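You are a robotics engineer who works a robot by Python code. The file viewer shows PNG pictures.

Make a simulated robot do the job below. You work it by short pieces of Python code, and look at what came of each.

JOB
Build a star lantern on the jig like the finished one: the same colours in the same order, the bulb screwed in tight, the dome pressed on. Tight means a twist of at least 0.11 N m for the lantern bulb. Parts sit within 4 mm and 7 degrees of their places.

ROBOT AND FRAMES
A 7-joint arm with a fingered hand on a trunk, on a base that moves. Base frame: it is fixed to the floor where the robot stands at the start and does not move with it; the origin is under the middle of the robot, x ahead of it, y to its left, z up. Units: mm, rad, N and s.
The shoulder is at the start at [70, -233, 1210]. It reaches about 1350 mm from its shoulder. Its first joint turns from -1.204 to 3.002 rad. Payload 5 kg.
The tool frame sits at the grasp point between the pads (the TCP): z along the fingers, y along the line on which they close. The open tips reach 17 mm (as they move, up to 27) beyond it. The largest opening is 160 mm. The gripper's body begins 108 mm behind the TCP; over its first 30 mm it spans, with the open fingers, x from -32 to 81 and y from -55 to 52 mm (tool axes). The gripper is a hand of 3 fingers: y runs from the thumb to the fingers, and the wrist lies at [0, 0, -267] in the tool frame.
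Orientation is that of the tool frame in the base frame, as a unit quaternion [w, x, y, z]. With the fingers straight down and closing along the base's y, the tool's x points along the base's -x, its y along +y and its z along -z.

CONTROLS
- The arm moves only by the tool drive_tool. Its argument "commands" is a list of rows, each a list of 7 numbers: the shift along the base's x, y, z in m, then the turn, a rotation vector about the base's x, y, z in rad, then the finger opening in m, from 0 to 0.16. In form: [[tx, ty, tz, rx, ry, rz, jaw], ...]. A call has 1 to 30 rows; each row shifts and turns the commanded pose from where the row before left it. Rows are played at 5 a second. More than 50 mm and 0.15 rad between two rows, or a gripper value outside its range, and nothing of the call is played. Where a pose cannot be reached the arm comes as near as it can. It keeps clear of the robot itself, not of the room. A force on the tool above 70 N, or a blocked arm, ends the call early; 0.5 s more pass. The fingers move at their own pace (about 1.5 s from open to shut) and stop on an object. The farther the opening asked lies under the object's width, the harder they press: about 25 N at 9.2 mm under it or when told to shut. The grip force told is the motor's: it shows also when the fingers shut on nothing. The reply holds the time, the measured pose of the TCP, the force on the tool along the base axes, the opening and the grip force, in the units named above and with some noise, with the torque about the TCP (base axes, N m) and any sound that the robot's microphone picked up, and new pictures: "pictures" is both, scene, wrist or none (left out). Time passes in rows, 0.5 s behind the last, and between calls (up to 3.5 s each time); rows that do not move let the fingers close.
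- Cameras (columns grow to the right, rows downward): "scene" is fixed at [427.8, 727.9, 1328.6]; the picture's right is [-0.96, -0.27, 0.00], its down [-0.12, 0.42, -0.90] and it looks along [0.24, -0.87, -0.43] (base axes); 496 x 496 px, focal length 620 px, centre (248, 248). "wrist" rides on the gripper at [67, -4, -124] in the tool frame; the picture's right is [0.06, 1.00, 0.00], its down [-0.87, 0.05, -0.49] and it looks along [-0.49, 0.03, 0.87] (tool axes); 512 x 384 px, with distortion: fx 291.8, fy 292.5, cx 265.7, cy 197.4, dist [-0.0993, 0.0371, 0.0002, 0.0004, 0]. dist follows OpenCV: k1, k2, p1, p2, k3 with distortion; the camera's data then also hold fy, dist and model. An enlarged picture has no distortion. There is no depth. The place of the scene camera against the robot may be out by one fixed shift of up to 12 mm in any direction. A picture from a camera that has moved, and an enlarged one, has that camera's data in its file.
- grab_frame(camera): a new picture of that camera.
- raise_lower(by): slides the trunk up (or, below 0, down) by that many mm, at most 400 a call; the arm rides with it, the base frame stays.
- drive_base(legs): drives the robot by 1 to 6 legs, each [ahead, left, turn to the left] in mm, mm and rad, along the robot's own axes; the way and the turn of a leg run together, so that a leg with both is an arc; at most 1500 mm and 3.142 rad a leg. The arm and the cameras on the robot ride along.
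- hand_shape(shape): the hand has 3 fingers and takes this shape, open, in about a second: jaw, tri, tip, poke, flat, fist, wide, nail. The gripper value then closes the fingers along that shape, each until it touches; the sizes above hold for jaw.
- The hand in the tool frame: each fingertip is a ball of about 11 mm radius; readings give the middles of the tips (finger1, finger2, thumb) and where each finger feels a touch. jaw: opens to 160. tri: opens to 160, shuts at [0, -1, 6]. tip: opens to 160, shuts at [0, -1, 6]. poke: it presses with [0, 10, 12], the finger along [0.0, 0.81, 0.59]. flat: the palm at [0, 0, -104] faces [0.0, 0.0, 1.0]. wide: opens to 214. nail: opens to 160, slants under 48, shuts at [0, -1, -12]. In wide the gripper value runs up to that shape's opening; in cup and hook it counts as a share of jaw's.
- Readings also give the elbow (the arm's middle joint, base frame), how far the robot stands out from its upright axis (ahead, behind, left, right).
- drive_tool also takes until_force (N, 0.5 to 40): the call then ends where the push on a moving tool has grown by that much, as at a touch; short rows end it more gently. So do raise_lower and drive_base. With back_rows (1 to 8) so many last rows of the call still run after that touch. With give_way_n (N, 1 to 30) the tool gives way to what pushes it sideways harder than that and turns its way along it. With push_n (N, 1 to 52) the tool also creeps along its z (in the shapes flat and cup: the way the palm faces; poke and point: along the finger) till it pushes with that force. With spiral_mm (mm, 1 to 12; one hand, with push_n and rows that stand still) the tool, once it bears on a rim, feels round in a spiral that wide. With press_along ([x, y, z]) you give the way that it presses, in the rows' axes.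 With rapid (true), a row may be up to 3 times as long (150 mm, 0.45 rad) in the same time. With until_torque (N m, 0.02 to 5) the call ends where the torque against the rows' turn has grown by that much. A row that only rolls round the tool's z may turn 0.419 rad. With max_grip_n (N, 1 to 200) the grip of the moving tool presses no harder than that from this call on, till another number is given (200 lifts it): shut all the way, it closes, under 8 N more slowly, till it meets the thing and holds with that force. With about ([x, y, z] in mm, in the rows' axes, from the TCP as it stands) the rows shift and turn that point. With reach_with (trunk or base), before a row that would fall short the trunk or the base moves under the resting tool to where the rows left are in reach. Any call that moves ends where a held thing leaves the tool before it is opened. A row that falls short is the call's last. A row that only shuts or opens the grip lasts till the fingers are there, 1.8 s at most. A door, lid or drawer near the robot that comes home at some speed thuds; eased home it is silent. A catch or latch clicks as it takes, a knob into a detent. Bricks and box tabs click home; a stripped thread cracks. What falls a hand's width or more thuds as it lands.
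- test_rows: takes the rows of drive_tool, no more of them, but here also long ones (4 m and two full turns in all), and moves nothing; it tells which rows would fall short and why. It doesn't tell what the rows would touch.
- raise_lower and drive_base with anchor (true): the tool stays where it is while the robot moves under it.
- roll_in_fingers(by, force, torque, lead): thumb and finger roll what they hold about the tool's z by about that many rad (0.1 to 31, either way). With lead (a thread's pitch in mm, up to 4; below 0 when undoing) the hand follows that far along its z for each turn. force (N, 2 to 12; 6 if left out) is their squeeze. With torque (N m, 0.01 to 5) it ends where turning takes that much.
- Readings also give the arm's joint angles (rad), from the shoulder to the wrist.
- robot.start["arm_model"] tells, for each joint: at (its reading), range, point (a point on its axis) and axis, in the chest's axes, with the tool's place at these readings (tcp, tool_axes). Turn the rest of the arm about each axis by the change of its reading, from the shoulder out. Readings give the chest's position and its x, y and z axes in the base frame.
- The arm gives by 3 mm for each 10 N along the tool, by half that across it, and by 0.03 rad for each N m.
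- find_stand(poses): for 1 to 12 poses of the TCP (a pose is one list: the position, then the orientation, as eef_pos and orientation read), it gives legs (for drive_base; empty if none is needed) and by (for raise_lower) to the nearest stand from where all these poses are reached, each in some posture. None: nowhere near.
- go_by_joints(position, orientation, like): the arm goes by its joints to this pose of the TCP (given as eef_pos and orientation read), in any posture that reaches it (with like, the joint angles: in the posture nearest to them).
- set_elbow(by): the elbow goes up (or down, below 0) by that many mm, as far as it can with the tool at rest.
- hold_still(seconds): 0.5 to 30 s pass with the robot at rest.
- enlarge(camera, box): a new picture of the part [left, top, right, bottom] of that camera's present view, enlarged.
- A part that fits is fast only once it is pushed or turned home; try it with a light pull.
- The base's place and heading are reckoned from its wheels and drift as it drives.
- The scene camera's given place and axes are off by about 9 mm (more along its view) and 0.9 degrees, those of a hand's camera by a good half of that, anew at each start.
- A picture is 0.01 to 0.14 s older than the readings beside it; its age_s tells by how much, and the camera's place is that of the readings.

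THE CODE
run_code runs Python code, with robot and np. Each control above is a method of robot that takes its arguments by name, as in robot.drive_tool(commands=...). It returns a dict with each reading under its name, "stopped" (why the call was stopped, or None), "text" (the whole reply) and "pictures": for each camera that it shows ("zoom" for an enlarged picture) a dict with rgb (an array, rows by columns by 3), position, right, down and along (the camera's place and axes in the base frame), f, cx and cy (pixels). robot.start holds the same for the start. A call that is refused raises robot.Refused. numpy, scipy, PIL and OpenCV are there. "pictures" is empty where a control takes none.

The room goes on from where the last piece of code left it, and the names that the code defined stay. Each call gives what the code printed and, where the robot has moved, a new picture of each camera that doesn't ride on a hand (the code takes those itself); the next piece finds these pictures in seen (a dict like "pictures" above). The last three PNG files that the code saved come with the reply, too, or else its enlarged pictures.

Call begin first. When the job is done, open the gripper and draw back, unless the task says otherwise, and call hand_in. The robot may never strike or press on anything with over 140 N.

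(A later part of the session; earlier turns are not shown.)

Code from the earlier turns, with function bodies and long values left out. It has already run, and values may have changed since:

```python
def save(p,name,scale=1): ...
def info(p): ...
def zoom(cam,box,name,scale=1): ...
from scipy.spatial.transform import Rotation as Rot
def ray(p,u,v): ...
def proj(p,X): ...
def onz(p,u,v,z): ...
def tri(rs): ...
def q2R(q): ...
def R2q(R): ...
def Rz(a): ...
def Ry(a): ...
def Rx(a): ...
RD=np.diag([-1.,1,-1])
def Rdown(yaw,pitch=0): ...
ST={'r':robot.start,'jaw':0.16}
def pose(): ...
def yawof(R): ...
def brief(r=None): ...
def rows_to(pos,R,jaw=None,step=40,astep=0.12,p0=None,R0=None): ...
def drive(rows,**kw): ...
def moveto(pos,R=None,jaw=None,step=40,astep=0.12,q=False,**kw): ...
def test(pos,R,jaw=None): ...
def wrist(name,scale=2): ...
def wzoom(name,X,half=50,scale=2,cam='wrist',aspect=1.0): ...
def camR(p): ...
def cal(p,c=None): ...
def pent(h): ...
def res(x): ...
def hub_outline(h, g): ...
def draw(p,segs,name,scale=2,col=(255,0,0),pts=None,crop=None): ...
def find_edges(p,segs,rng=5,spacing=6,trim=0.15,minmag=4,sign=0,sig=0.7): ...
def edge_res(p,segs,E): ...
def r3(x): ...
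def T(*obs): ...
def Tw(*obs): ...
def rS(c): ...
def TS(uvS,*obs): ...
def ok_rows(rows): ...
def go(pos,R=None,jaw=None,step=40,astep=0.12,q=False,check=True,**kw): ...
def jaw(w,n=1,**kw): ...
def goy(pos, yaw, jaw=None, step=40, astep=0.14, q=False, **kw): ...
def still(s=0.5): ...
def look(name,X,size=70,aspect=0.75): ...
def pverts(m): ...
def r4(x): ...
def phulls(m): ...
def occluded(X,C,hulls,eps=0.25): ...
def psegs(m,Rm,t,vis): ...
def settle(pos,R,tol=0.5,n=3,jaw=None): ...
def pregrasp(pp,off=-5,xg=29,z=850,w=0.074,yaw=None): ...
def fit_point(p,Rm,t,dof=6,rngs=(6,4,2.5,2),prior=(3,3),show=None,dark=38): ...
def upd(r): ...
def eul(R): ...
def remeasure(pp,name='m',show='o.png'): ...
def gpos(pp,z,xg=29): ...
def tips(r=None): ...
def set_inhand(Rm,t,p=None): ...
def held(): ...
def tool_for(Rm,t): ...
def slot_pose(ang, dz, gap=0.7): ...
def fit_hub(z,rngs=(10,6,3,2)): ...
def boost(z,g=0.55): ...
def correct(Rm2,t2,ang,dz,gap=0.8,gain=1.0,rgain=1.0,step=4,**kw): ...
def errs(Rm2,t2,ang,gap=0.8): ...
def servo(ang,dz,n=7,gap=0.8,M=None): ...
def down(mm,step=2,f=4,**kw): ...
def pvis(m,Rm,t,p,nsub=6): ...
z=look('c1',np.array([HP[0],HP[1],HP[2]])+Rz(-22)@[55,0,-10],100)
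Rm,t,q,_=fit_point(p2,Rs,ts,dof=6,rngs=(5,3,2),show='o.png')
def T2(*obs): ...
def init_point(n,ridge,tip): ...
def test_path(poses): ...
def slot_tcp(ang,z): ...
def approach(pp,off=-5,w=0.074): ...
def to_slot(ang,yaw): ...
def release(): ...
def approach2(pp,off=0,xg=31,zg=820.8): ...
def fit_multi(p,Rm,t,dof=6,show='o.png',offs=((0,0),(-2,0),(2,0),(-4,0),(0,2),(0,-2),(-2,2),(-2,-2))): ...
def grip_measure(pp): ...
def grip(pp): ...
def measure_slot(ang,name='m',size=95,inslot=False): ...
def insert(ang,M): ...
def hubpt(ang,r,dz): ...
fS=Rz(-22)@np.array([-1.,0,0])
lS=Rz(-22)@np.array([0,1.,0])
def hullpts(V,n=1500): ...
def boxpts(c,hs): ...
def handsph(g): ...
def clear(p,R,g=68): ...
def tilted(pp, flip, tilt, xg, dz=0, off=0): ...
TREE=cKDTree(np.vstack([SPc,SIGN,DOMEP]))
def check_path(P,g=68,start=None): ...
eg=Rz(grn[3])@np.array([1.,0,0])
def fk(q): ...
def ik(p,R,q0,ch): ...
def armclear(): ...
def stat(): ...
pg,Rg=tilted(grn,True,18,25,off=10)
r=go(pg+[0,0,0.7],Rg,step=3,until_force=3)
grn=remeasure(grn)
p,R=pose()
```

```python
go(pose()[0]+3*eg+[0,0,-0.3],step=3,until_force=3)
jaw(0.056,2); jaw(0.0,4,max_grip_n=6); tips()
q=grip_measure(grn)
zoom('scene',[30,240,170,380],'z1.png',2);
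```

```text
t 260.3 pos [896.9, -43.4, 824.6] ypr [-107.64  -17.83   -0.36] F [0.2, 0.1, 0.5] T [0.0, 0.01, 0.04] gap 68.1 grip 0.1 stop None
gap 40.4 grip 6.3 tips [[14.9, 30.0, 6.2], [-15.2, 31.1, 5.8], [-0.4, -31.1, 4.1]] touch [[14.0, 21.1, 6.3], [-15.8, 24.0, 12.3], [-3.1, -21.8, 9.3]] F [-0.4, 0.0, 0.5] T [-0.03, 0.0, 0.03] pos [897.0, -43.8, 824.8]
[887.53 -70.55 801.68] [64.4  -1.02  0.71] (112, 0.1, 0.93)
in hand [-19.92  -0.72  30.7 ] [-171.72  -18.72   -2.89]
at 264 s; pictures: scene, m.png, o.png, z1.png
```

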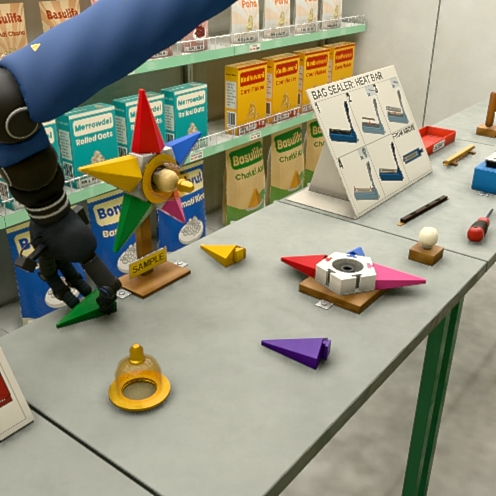

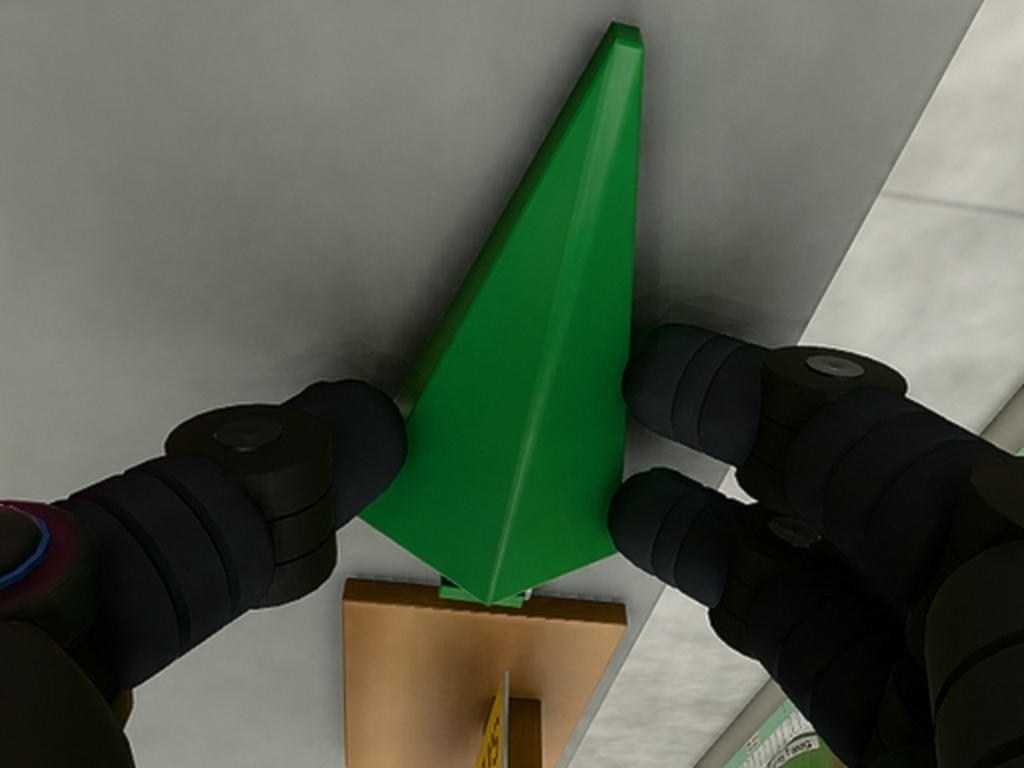

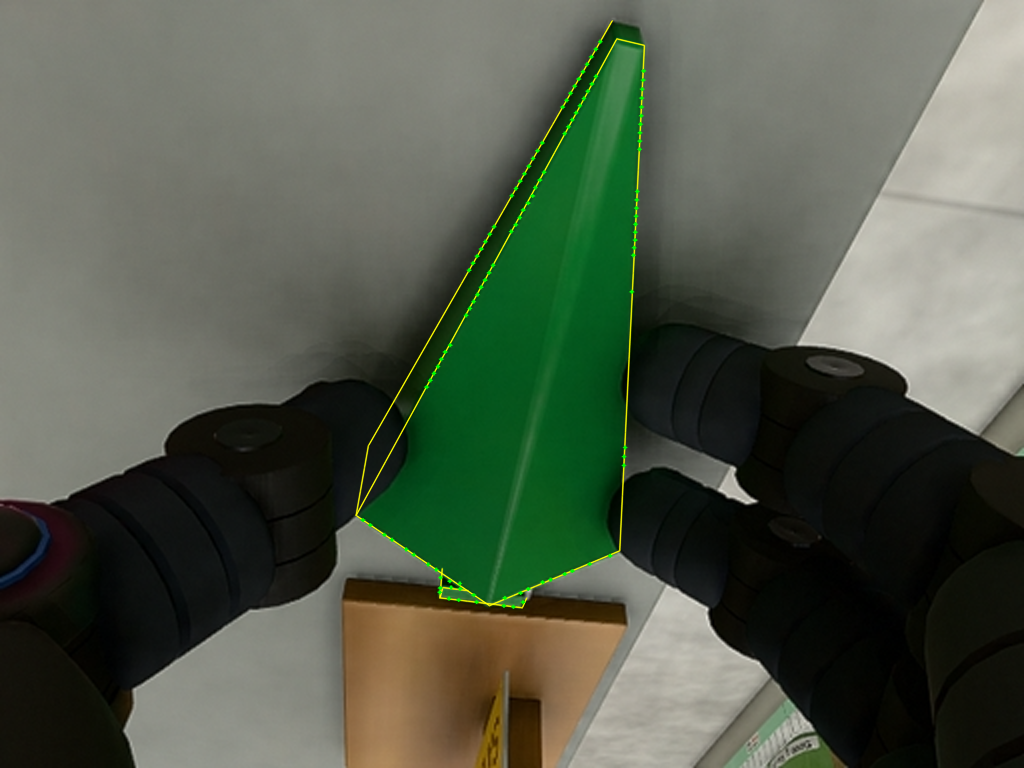

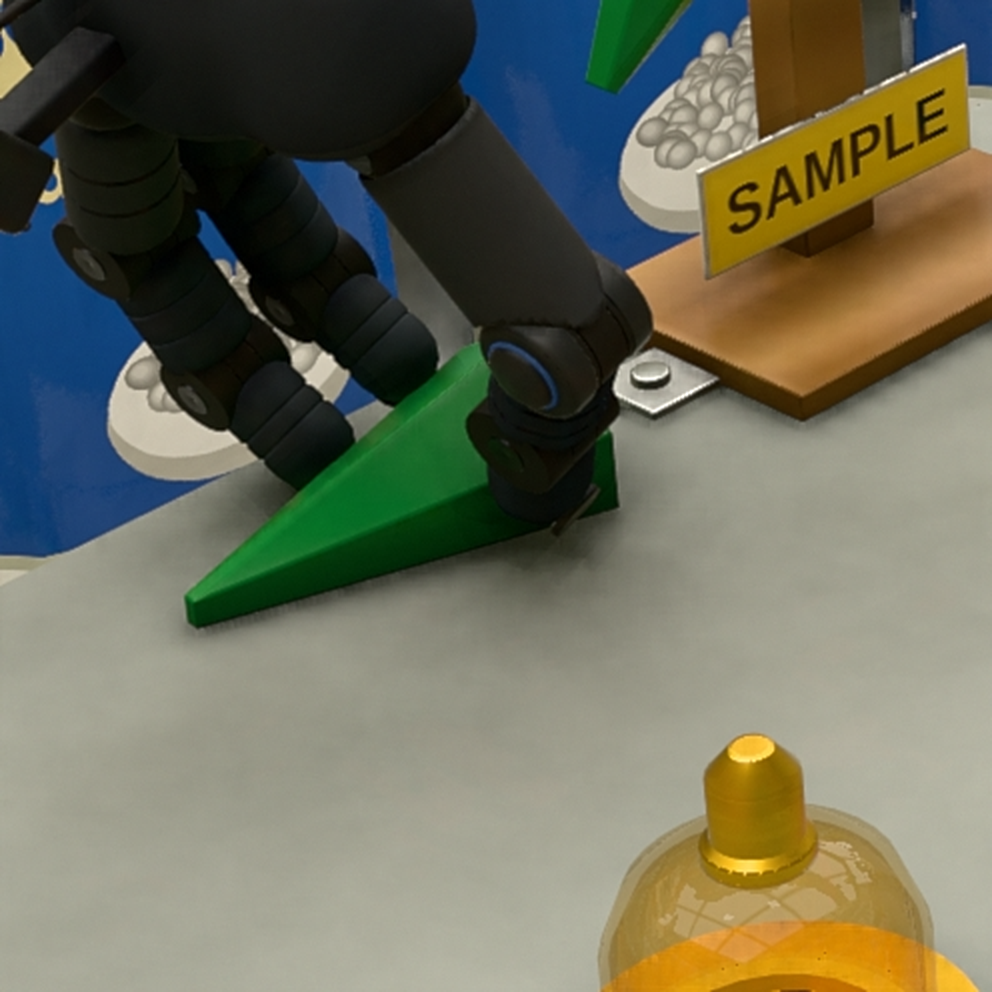

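```python
jaw(0.0,2,max_grip_n=9); tips()
p0,R0=pose(); Rm0,t0=held()
def carry_pose(t,dyaw):
    Rm=Rz(dyaw)@Rm0; return tool_for(Rm,np.array(t,float))
PATH=[(p0+[0,0,8]+6*eg,R0),(p0+[0,0,10]+22*eg+25*fS,R0),carry_pose([800,-35,812],10),carry_pose([740,-35,812],45),carry_pose([705,-30,812],76)]
check_path(PATH,g=42)
go(*PATH[0],step=3); tips(); stat()
go(*PATH[1],step=6); tips(); stat()
Rm,t=held(); z=look('m',t+Rm@[35,0,15],90); Rm,t,q,_=fit_multi(cal(z),Rm,t); print(t,eul(Rm),q); set_inhand(Rm,t)
```

```text
gap 38.2 grip 5.3 tips [[14.7, 28.8, 5.8], [-14.9, 29.9, 5.5], [0.3, -30.5, 4.9]] touch [[13.3, 20.5, 7.1], [-16.0, 23.4, 12.1], [-2.7, -21.9, 9.1]] F [-0.2, 1.1, 1.6] T [0.01, 0.02, -0.01] pos [897.0, -43.7, 825.1]
[900. -38. 833.] min clear (37.4, array([   0.,    0., -195.]))
[884. -15. 835.] min clear (39.7, array([   0.,    0., -195.]))
[805.  -7. 835.] min clear (53.4, array([ -42.,    0., -135.]))
[728.  -9. 835.] min clear (36.1, array([  82.,   -4., -130.]))
[681. -14. 835.] min clear (42.3, array([ 15.,  52., -25.]))
every row is in reach
t 266.1 pos [900.2, -40.0, 833.9] ypr [-107.64  -17.83   -0.36] F [-0.2, 0.6, 1.8] T [-0.04, -0.01, -0.02] gap 19.1 grip 0.1 stop stopped in row 4: the held thing left the tool; the commanded pose is now the measured one
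Traceback (most recent call last):
  File "code50", line 8, in <module>
    go(*PATH[0],step=3); tips(); stat()
    ~~^^^^^^^^^^^^^^^^^
  File "code15", line 13, in go
    if r['stopped'] and 'until_force' not in kw: raise RuntimeError(r['text'])
                                                 ^^^^^^^^^^^^^^^^^^^^^^^^^^^^^
RuntimeError: t: 266.1
eef_pos: [900.2, -40.0, 833.9]
orientation: [0.089, 0.798, 0.583, -0.127]
force: [-0.2, 0.6, 1.8]
torque: [-0.04, -0.01, -0.02]
finger_gap: 19.1
grip_force: 0.1
shape: jaw
fingertips: [[15.1, 20.2, 7.5], [-15.3, 20.5, 6.7], [0.1, -22.8, 4.9]]
touch: [[15.8, 15.2, 14.8], [-8.5, 19.1, 18.6], [-3.3, -19.6, 15.4]]
joint angles: [1.515, -0.051, -2.208, 0.862, -1.34, 0.264, 2.815]
elbow: [626.4, -173.2, 1369.0]
joints allow a turn about the tool's z of: [0.175, -5.934]
trunk travel left (down, up): [-814.0, 126.0]
robot x, y, heading: [-0.5, 2.0, -0.0]
stands out: [988.0, 280.0, 280.0, 312.0]
chest position: [8.1, -2.3, 1422.8]
chest axes: [[1.0, 0.0, -0.0058], [0.0, 1.0, 0.0014], [0.0058, -0.0014, 1.0]]
stopped in row 4: the held thing left the tool; the commanded pose is now the measured one
at 266 s; pictures: scene
```

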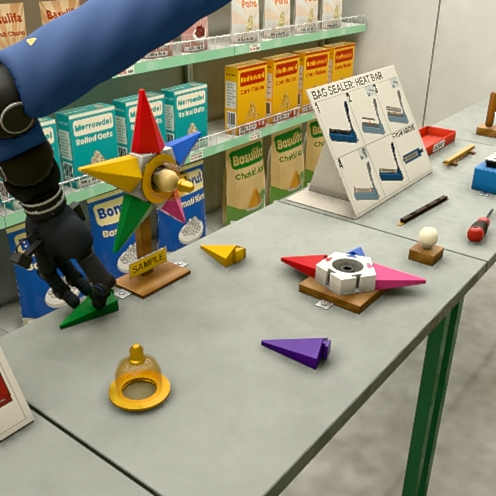

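```python
jaw(0.07,3); tips()
Rm,t=Rm0,t0; z=look('m',t+Rm@[35,0,15],100)
Rm,t,q,_=fit_multi(cal(z),Rz(eul(Rm0)[0]),np.array([*t0[:2],801.6]),dof=3,offs=[(dx,dy) for dx in(0,-4,4,-8) for dy in (0,-4,4,8)]); print(t,eul(Rm),q)
wrist('w')
```

```text
gap 70.6 grip 0.1 tips [[14.9, 45.9, 6.3], [-15.3, 45.5, 6.0], [0.2, -47.5, 4.6]] touch None F [0.1, 0.0, -0.6] T [0.0, -0.01, -0.03] pos [900.1, -40.0, 833.4]
[888.31 -72.98 801.6 ] [69.05  0.    0.  ] (165, 0.27, 0.85)
at 268 s; pictures: scene, m.png, o.png, w.png
```

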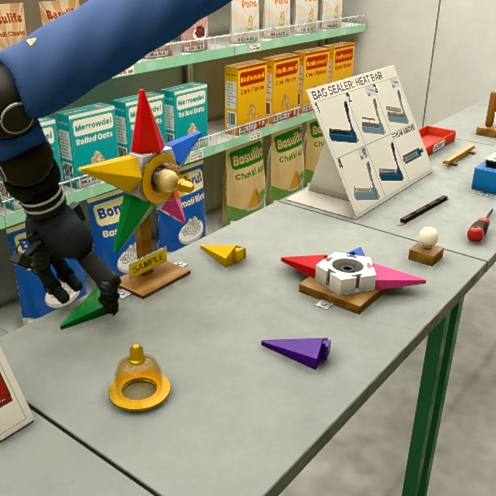

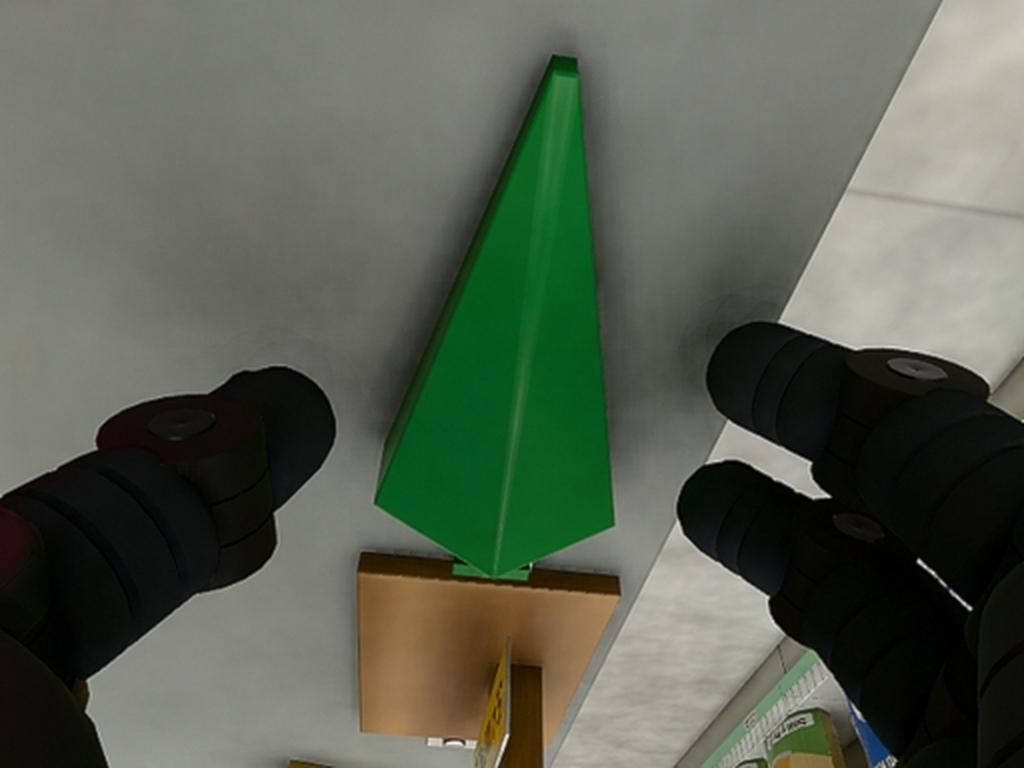

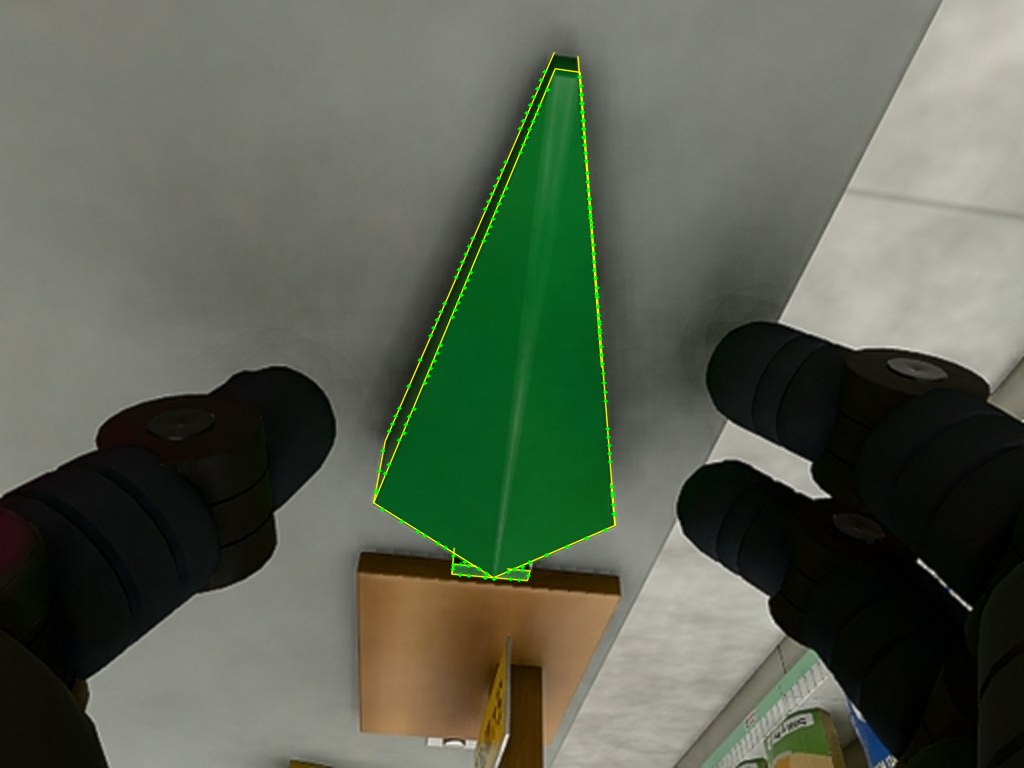

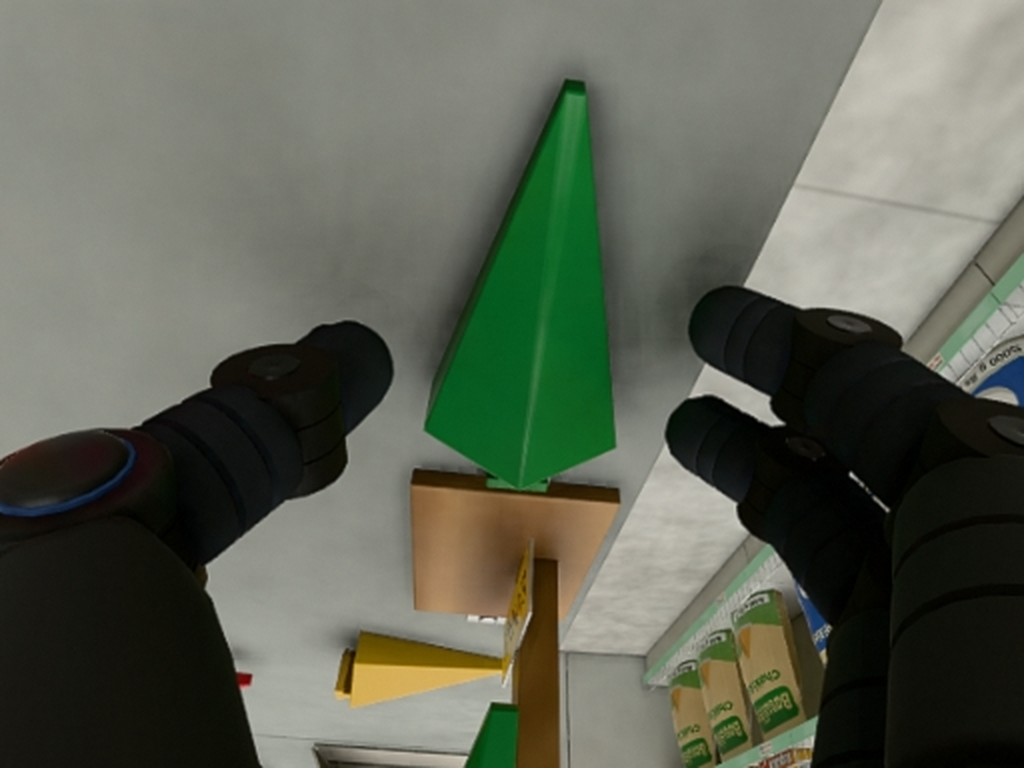

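```python
grn=np.array([888.31,-72.98,801.6,69.05]); eg=Rz(grn[3])@np.array([1.,0,0])
pg,Rg=tilted(grn,True,14,27,off=3); print(pg,clear(pg,Rg,70))
check_path([(pg+[0,0,6]+8*eg,Rg),(pg,Rg)],g=70)
go(pg+[0,0,6]+8*eg,Rg,step=3,astep=0.03,until_force=3); stat()
go(pg+[0,0,2.5],Rg,step=2,until_force=3); stat()
r=down(6,step=0.6,f=1.8); tips(); stat()
grn=remeasure(grn); p,R=pose(); print('TCP in point frame',Rz(grn[3]).T@(p-grn[:3]),'planned z',pg[2])
zoom('scene',[0,120,240,360],'z1.png',2);
```

```text
[897.96 -47.76 823.54] (22.2, array([   0.,    0., -195.]))
[901. -40. 830.] min clear (26.4, array([   0.,    0., -195.]))
[898. -48. 824.] min clear (22.2, array([   0.,    0., -195.]))
every row is in reach
t 268.8 pos [901.1, -40.2, 830.0] ypr [-107.75  -14.02    0.3 ] F [-0.7, 1.0, -0.3] T [0.02, 0.04, 0.01] gap 70.6 grip 0.0 stop None
   hand clear (26.4, array([   0.,    0., -195.])) arm clear 23.2 [1.522, 0.007, -2.169, 0.942, -1.285, 0.222, 2.848]
t 270.2 pos [899.1, -46.8, 824.7] ypr [-108.21  -13.97    0.1 ] F [0.9, 0.0, -0.7] T [-0.01, -0.04, 0.01] gap 70.6 grip 0.0 stop None
   hand clear (22.6, array([   0.,    0., -195.])) arm clear 13.7 [1.518, 0.023, -2.164, 0.956, -1.281, 0.213, 2.857]
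t 271.9 pos [898.8, -46.0, 824.1] ypr [-108.23  -13.94    0.26] F [-0.1, -0.8, 0.0] T [0.0, 0.03, -0.01] gap 70.7 grip 0.1 stop stopped in row 6: the force on the tool changed by as much as was asked; the commanded pose now lies on the row's line, as far along as the tool got
gap 70.7 grip 0.1 tips [[14.9, 45.9, 6.3], [-15.3, 45.5, 6.0], [0.2, -47.5, 4.6]] touch None F [-0.1, -0.8, 0.0] T [0.0, 0.03, -0.01] pos [898.8, -46.0, 824.1]
   hand clear (23.3, array([   0.,    0., -195.])) arm clear 14.0 [1.517, 0.023, -2.162, 0.956, -1.281, 0.211, 2.857]
point [887.39 -73.14 801.6 ] 68.98 (126, 0.11, 0.85)
TCP in point frame [29.42 -0.91 22.5 ] planned z 823.5357506547889
at 272 s; pictures: scene, m.png, o.png, z1.png
```

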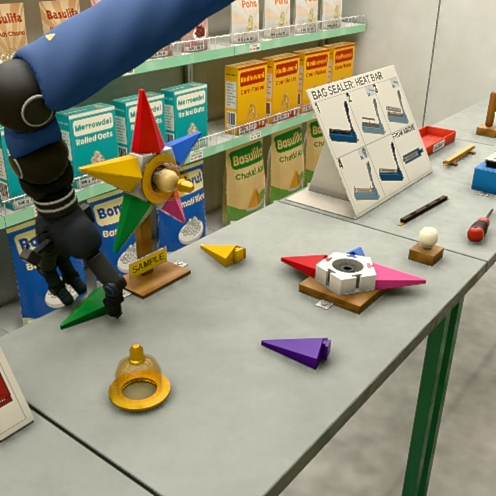

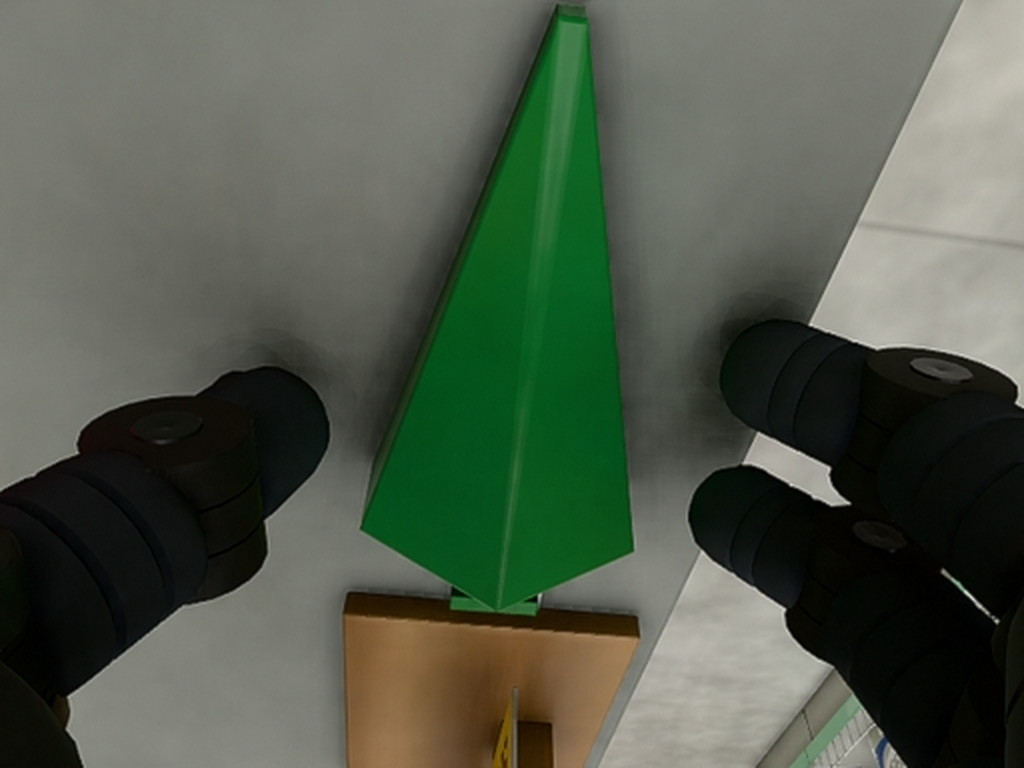

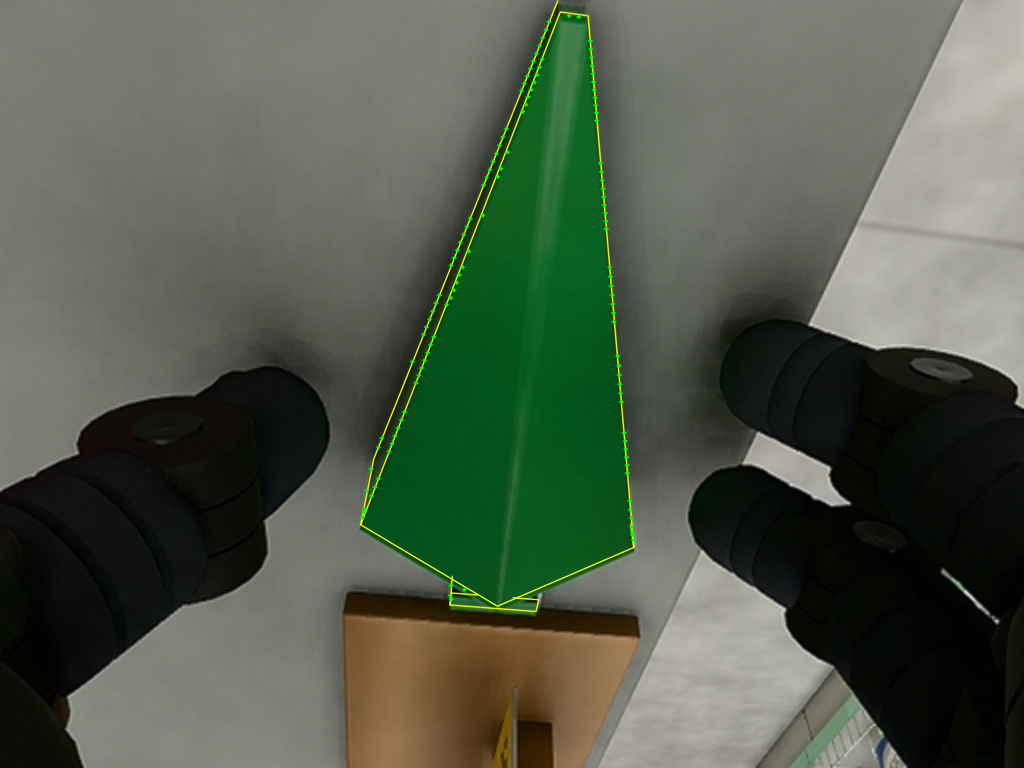

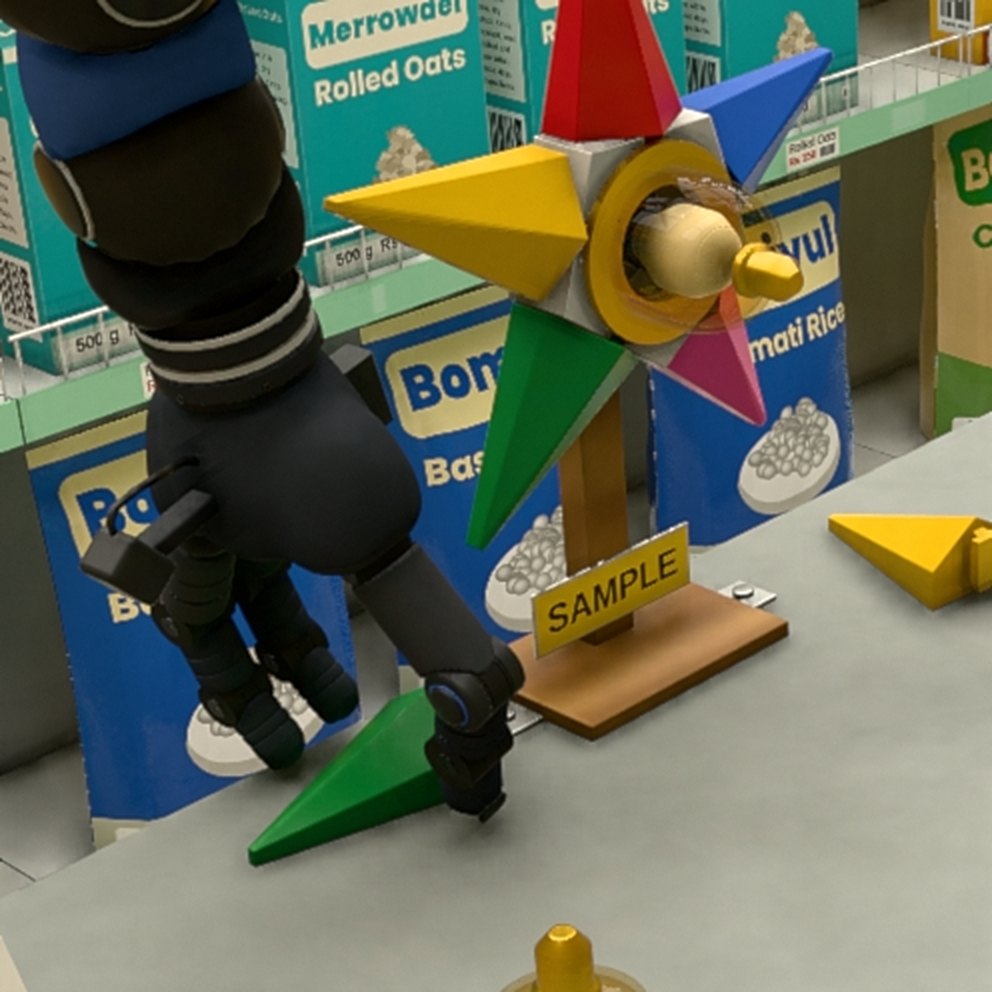

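```python
r=down(3.5,step=0.7,f=3); r=still(); tips(); print(r['mean force'])
if r['mean force'][2]>1.0: drive([[0,0,0.0006,0,0,0,ST['jaw']]]); r=still(); tips(); print(r['mean force'])
jaw(0.056,2); jaw(0.0,4,max_grip_n=5); tips()
q=grip_measure(grn); stat()
```

```text
t 273.5 pos [899.1, -46.0, 824.1] ypr [-108.21  -13.97    0.1 ] F [0.0, 0.0, 0.2] T [0.01, -0.03, 0.03] gap 70.7 grip 0.1 stop stopped in row 3: the force on the tool changed by as much as was asked; the commanded pose now lies on the row's line, as far along as the tool got
gap 70.7 grip 0.1 tips [[14.9, 45.9, 6.3], [-15.3, 45.5, 6.0], [0.2, -47.5, 4.6]] touch None F [0.2, -0.2, -0.6] T [-0.03, -0.01, 0.04] pos [899.1, -46.0, 824.2]
[0.24, 0.03, 0.14]
gap 39.4 grip 5.1 tips [[14.7, 24.5, 6.5], [-15.5, 32.5, 6.1], [-0.1, -33.0, 5.2]] touch [[13.4, 16.9, 7.7], [-17.1, 23.9, 9.2], [-2.5, -24.6, 8.8]] F [-0.6, -0.4, -0.4] T [0.0, 0.0, 0.0] pos [899.1, -46.0, 824.0]
[888.18 -73.52 803.06] [70.58 -1.96 -0.31] (134, 0.11, 0.89)
in hand [-23.51  -1.85  27.53] [-178.71  -15.92   -0.1 ]
   hand clear (23.4, array([   0.,    0., -195.])) arm clear 14.0 [1.517, 0.023, -2.162, 0.955, -1.281, 0.211, 2.855]
at 278 s; pictures: scene, m.png, o.png
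```

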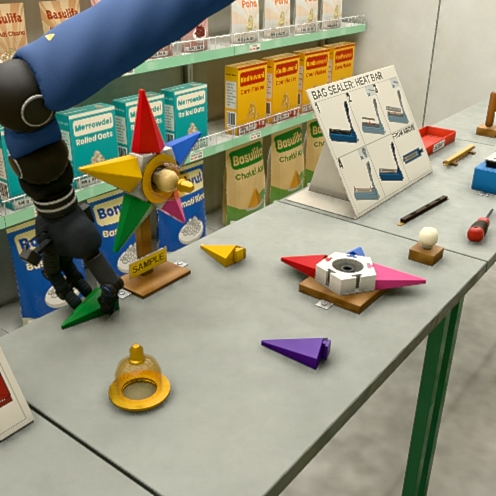

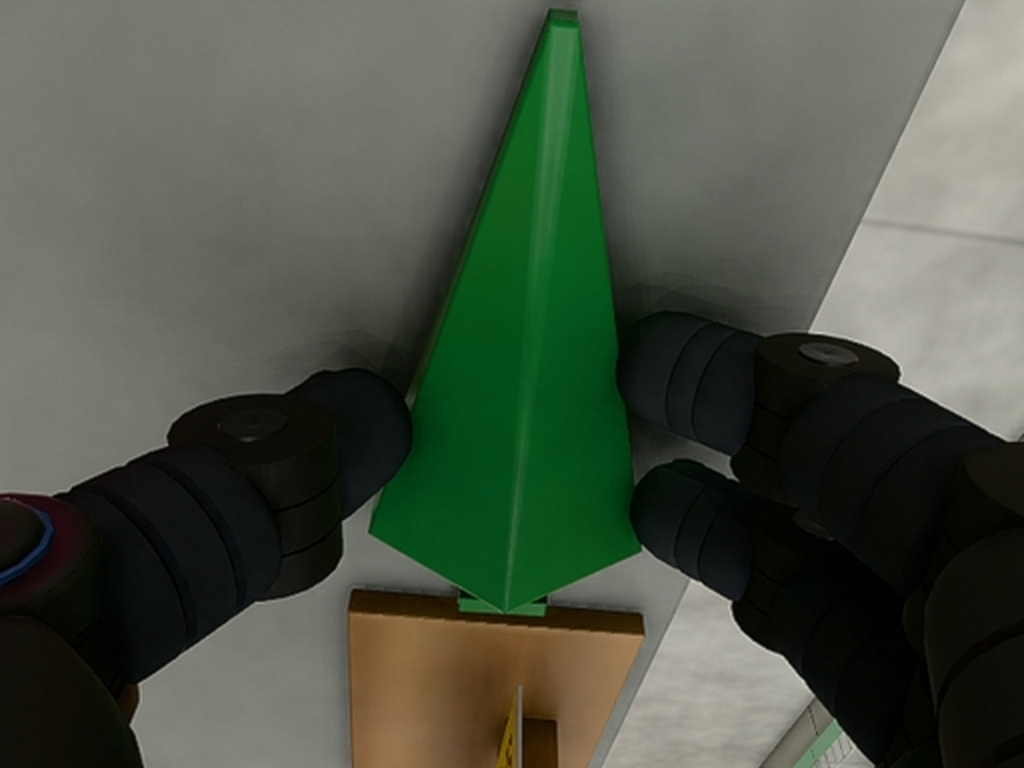

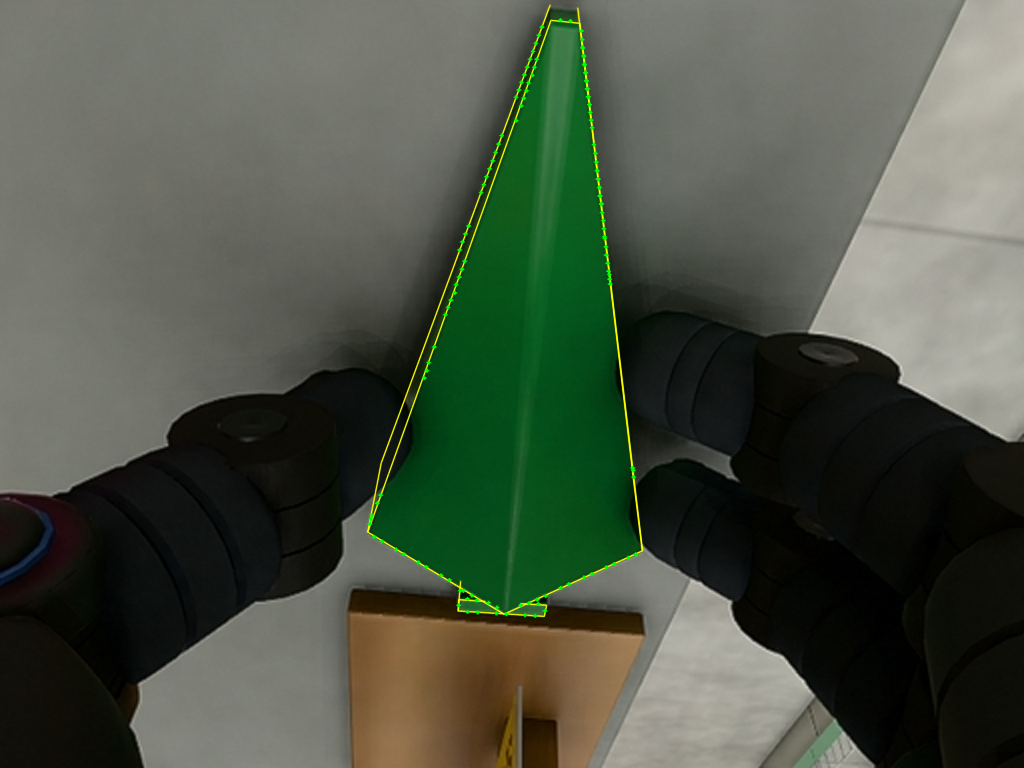

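```python
p0,R0=pose()
PATH=[(p0+[0,0,1.5]+8*lS+20*fS,R0),(p0+[0,0,1.5]+15*lS+80*fS,R0)]
check_path(PATH,g=42)
r=go(*PATH[0],step=3,until_force=5); tips(); stat()
if not r['stopped']: r=go(*PATH[1],step=5,until_force=5); tips(); stat()
Rm,t=held(); z=look('m',t+Rm@[35,0,15],90); Rm,t,q,_=fit_multi(cal(z),Rm,t); print(t,eul(Rm),q); set_inhand(Rm,t)
```

```text
[884. -31. 826.] min clear (23.4, array([   0.,    0., -195.]))
[831.  -2. 826.] min clear (33.1, array([   0.,    0., -195.]))
every row is in reach
t 279.6 pos [883.5, -31.1, 825.2] ypr [-108.23  -13.94    0.26] F [0.2, 0.1, -0.1] T [0.01, 0.03, -0.01] gap 39.7 grip 5.1 stop None
gap 39.7 grip 5.1 tips [[14.7, 24.5, 6.5], [-15.5, 32.5, 6.1], [-0.1, -33.0, 5.2]] touch [[14.0, 16.8, 7.5], [-16.9, 23.8, 9.2], [-2.5, -24.3, 7.7]] F [0.2, 0.1, -0.1] T [0.01, 0.03, -0.01] pos [883.5, -31.1, 825.2]
   hand clear (33.4, array([   0.,    0., -195.])) arm clear 24.3 [1.518, 0.024, -2.142, 1.0, -1.292, 0.188, 2.894]
t 282.6 pos [830.2, -3.2, 826.2] ypr [-108.11  -14.19   -0.21] F [-0.3, 0.1, -1.2] T [0.01, 0.04, -0.02] gap 39.7 grip 5.3 stop None
gap 39.7 grip 5.3 tips [[14.7, 24.5, 6.5], [-15.5, 32.5, 6.1], [-0.1, -33.0, 5.2]] touch [[12.9, 15.9, 6.8], [-17.3, 24.3, 8.9], [-2.9, -24.4, 8.3]] F [-0.3, 0.1, -1.2] T [0.01, 0.04, -0.02] pos [830.2, -3.2, 826.2]
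   hand clear (55.4, array([-15.,  53., -45.])) arm clear 59.4 [1.541, 0.044, -2.112, 1.171, -1.304, 0.15, 3.028]
[820.1  -34.15 807.05] [70.21 10.94 -3.82] (130, 0.13, 0.92)
at 283 s; pictures: scene, m.png, o.png
```

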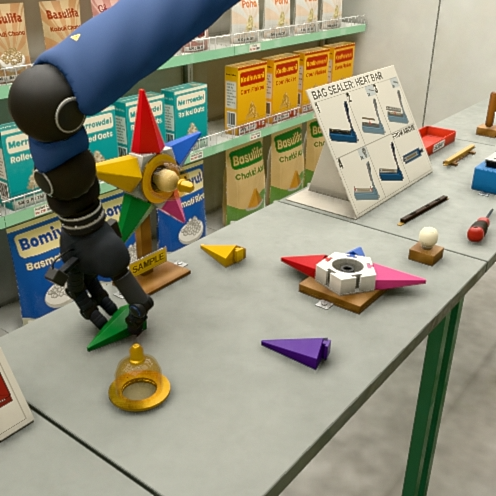

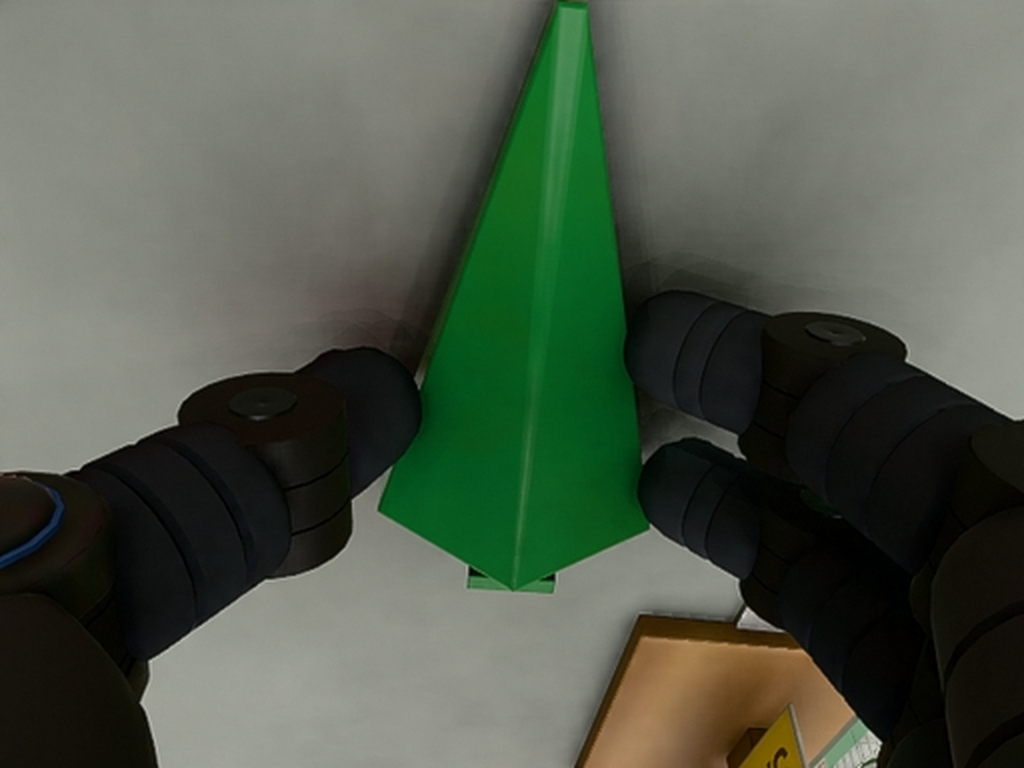

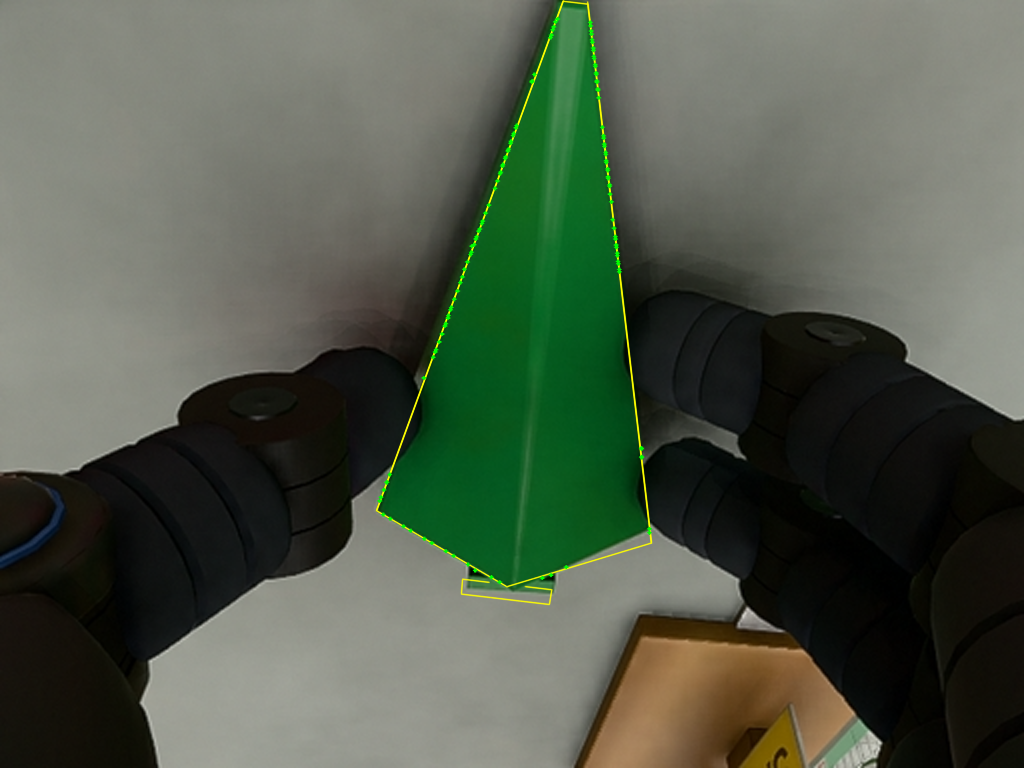

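```python
ST['H']=(Rot.from_euler('ZYX',[-178.71,-15.92,-0.1],degrees=True).as_matrix()@RD,np.array([-23.51,-1.85,27.53]))
p0,R0=pose()
PATH=[(np.array([790,-5,826.]),Rz(20)@R0),(np.array([735,-10,825.7]),Rz(48)@R0),(np.array([682,-12,825.2]),Rz(70)@R0)]
check_path(PATH,g=42)
for P_ in PATH:
    r=go(*P_,step=5,astep=0.05,until_force=5); tips(); stat()
    if r['stopped']: break
wrist('w'); print(held()[1],eul(held()[0]))
```

```text
[790.  -5. 826.] min clear (46.4, array([  82.,   -4., -130.]))
[735. -10. 826.] min clear (35.9, array([  82.,   -4., -130.]))
[682. -12. 825.] min clear (38.3, array([ 15.,  50., -15.]))
every row is in reach
t 285.9 pos [789.0, -5.7, 826.3] ypr [-88.16 -13.8   -0.39] F [0.7, -0.4, -0.4] T [-0.02, 0.0, 0.0] gap 39.7 grip 5.7 stop None
gap 39.7 grip 5.7 tips [[14.7, 24.5, 6.5], [-15.5, 32.5, 6.1], [-0.1, -33.0, 5.2]] touch [[13.3, 15.4, 7.3], [-16.1, 23.7, 9.1], [-3.0, -24.2, 7.7]] F [0.7, -0.4, -0.4] T [-0.02, 0.0, 0.0] pos [789.0, -5.7, 826.3]
   hand clear (47.2, array([  82.,   -4., -130.])) arm clear 92.9 [1.578, 0.087, -2.138, 1.384, -1.25, 0.04, 2.848]
t 288.8 pos [738.8, -9.6, 823.3] ypr [-61.84 -14.19  -0.21] F [-0.1, 0.5, 0.2] T [-0.04, -0.02, 0.03] gap 39.5 grip 5.1 stop stopped in row 11: the force on the tool changed by as much as was asked; the commanded pose now lies on the row's line, as far along as the tool got
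gap 39.5 grip 5.1 tips [[14.7, 24.5, 6.5], [-15.5, 32.5, 6.1], [-0.1, -33.0, 5.2]] touch [[13.2, 15.5, 7.8], [-16.9, 24.2, 8.9], [-2.9, -24.1, 8.0]] F [-0.1, 0.5, 0.2] T [-0.04, -0.02, 0.03] pos [738.8, -9.6, 823.3]
   hand clear (47.7, array([ 15.,  49., -15.])) arm clear 139.4 [1.627, 0.133, -2.168, 1.63, -1.192, -0.113, 2.578]
[751.02 -36.56 802.38] [116.86  -1.73  -0.01]
at 289 s; pictures: scene, w.png
```

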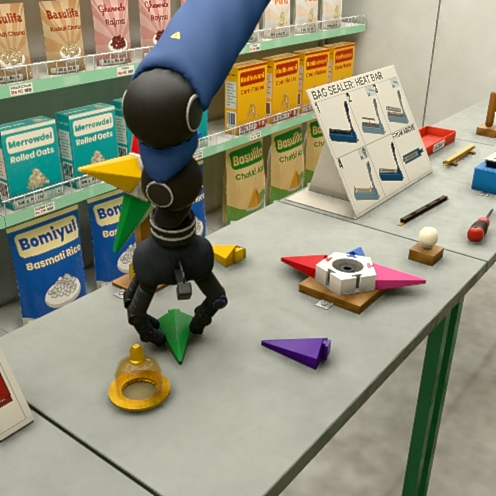

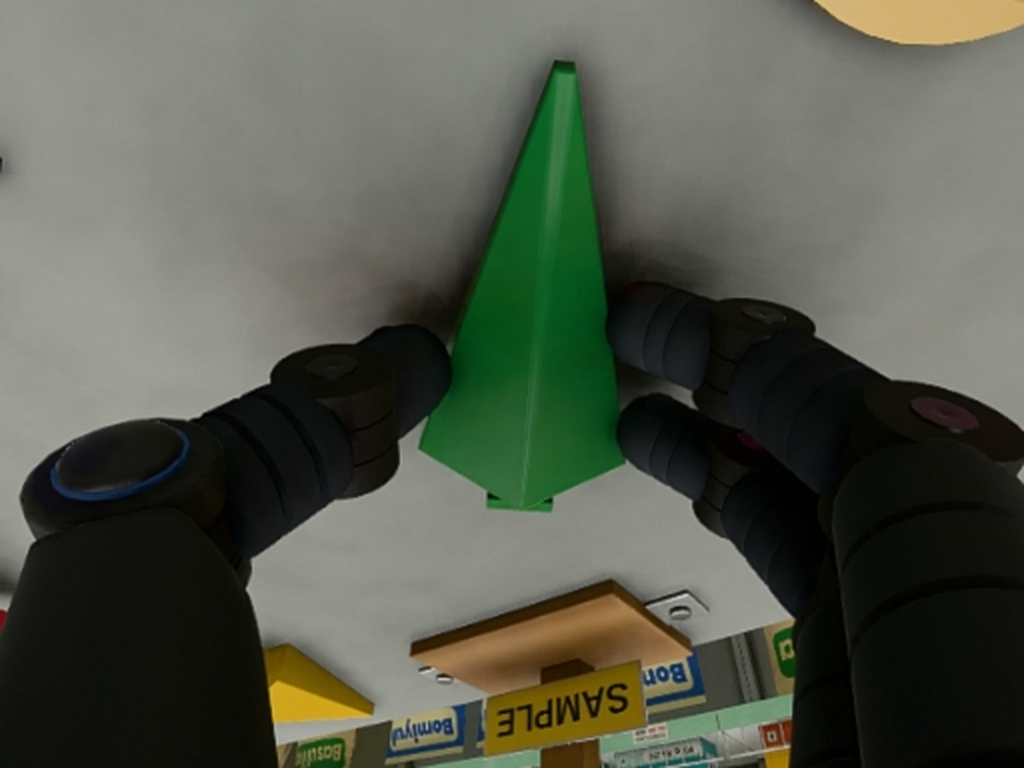

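```python
go(pose()[0]+[0,0,4],step=2); tips()
r=go(PATH[2][0]+[0,0,3],PATH[2][1],step=5,astep=0.05,until_force=5); tips(); stat()
r=down(8,step=0.8,f=3); tips()
Rm,t=held(); grn=np.array([t[0],t[1],801.6,eul(Rm)[0]]); print(grn)
drive([[0,0,0.0008,0,0,0,0.0]]); jaw(0.07,3); tips()
p,R=pose(); go(p-60*R[:,2],R,step=8)
goy([670,0,940],-35,step=20); stat()
goy([660,0,940],grn[3]-5,step=20); stat()
z=look('m',grn[:3]+Rz(grn[3])@[35,0,15],100)
Rm,t,q,_=fit_multi(cal(z),Rz(grn[3]),grn[:3],dof=3); print(t,eul(Rm),q); grn=np.array([*t,eul(Rm)[0]])
print(clear(gpos(grn,820),Rdown(grn[3]-5),74),clear(gpos(grn,870),Rdown(grn[3]-5),74),clear(gpos(grn,915),Rdown(grn[3]-5),74))
wrist('w')
```

```text
t 289.7 pos [738.2, -9.8, 827.1] ypr [-61.84 -14.19  -0.21] F [-0.5, -0.2, 0.9] T [0.01, 0.03, 0.0] gap 39.5 grip 4.7 stop None
gap 39.5 grip 4.7 tips [[14.7, 24.5, 6.5], [-15.5, 32.5, 6.1], [-0.1, -33.0, 5.2]] touch [[12.7, 16.3, 7.0], [-16.4, 23.6, 9.3], [-2.5, -23.2, 7.8]] F [-0.5, -0.2, 0.9] T [0.01, 0.03, 0.0] pos [738.2, -9.8, 827.1]
t 292.4 pos [683.1, -13.0, 829.4] ypr [-38.34 -14.54  -0.18] F [-0.9, 0.3, 0.1] T [-0.01, -0.03, 0.01] gap 39.5 grip 4.5 stop None
gap 39.5 grip 4.5 tips [[14.7, 24.5, 6.5], [-15.5, 32.5, 6.1], [-0.1, -33.0, 5.2]] touch [[12.7, 16.0, 6.7], [-17.5, 24.2, 9.4], [-2.5, -23.8, 8.1]] F [-0.9, 0.3, 0.1] T [-0.01, -0.03, 0.01] pos [683.1, -13.0, 829.4]
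   hand clear (47.4, array([ 15.,  49., -15.])) arm clear 161.5 [1.663, 0.162, -2.213, 1.84, -1.117, -0.257, 2.323]
t 294.8 pos [682.4, -11.3, 823.5] ypr [-37.86 -14.43  -0.28] F [0.7, 0.3, 1.6] T [-0.03, -0.01, -0.01] gap 39.6 grip 4.8 stop stopped in row 10: the force on the tool changed by as much as was asked; the commanded pose now lies on the row's line, as far along as the tool got
gap 39.6 grip 4.8 tips [[14.7, 24.5, 6.5], [-15.5, 32.5, 6.1], [-0.1, -33.0, 5.2]] touch [[14.2, 17.5, 7.0], [-16.3, 24.2, 8.9], [-4.0, -23.8, 8.3]] F [0.7, 0.3, 1.6] T [-0.03, -0.01, -0.01] pos [682.4, -11.3, 823.5]
[704.57 -31.05 801.6  140.83]
gap 69.5 grip 0.1 tips [[15.3, 45.0, 6.1], [-15.5, 45.3, 6.0], [0.2, -46.4, 5.5]] touch None F [0.3, 1.2, 0.7] T [0.02, -0.02, 0.04] pos [684.0, -12.0, 824.1]
t 299.1 pos [669.8, -2.7, 882.3] ypr [-37.87 -14.4   -0.17] F [-0.1, 0.1, -0.1] T [-0.01, 0.01, 0.0] gap 69.6 grip 0.1 stop None
t 300.1 pos [670.3, 1.1, 940.8] ypr [-35.02  -0.21  -0.29] F [1.1, -0.8, 0.6] T [0.0, -0.01, -0.05] gap 69.6 grip 0.0 stop None
   hand clear (93.8, array([ 15.,  64., -15.])) arm clear 192.9 [1.742, 0.295, -2.087, 1.88, -1.087, 0.016, 2.157]
t 304.8 pos [659.9, -2.7, 939.2] ypr [136.1   -0.09  -0.21] F [0.0, 0.1, 0.4] T [0.01, -0.01, -0.02] gap 69.6 grip 0.0 stop None
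   hand clear (78.9, array([  82.,   -4., -130.])) arm clear 197.6 [1.861, 0.236, -2.257, 1.929, -0.902, 0.059, -0.759]
[704.82 -32.54 801.6 ] [141.03   0.     0.  ] (129, 0.15, 0.88)
(41.2, array([  0., -78., -50.])) (38.0, array([  82.,   -4., -130.])) (49.8, array([  82.,   -4., -130.]))
at 305 s; pictures: scene, m.png, o.png, w.png
```

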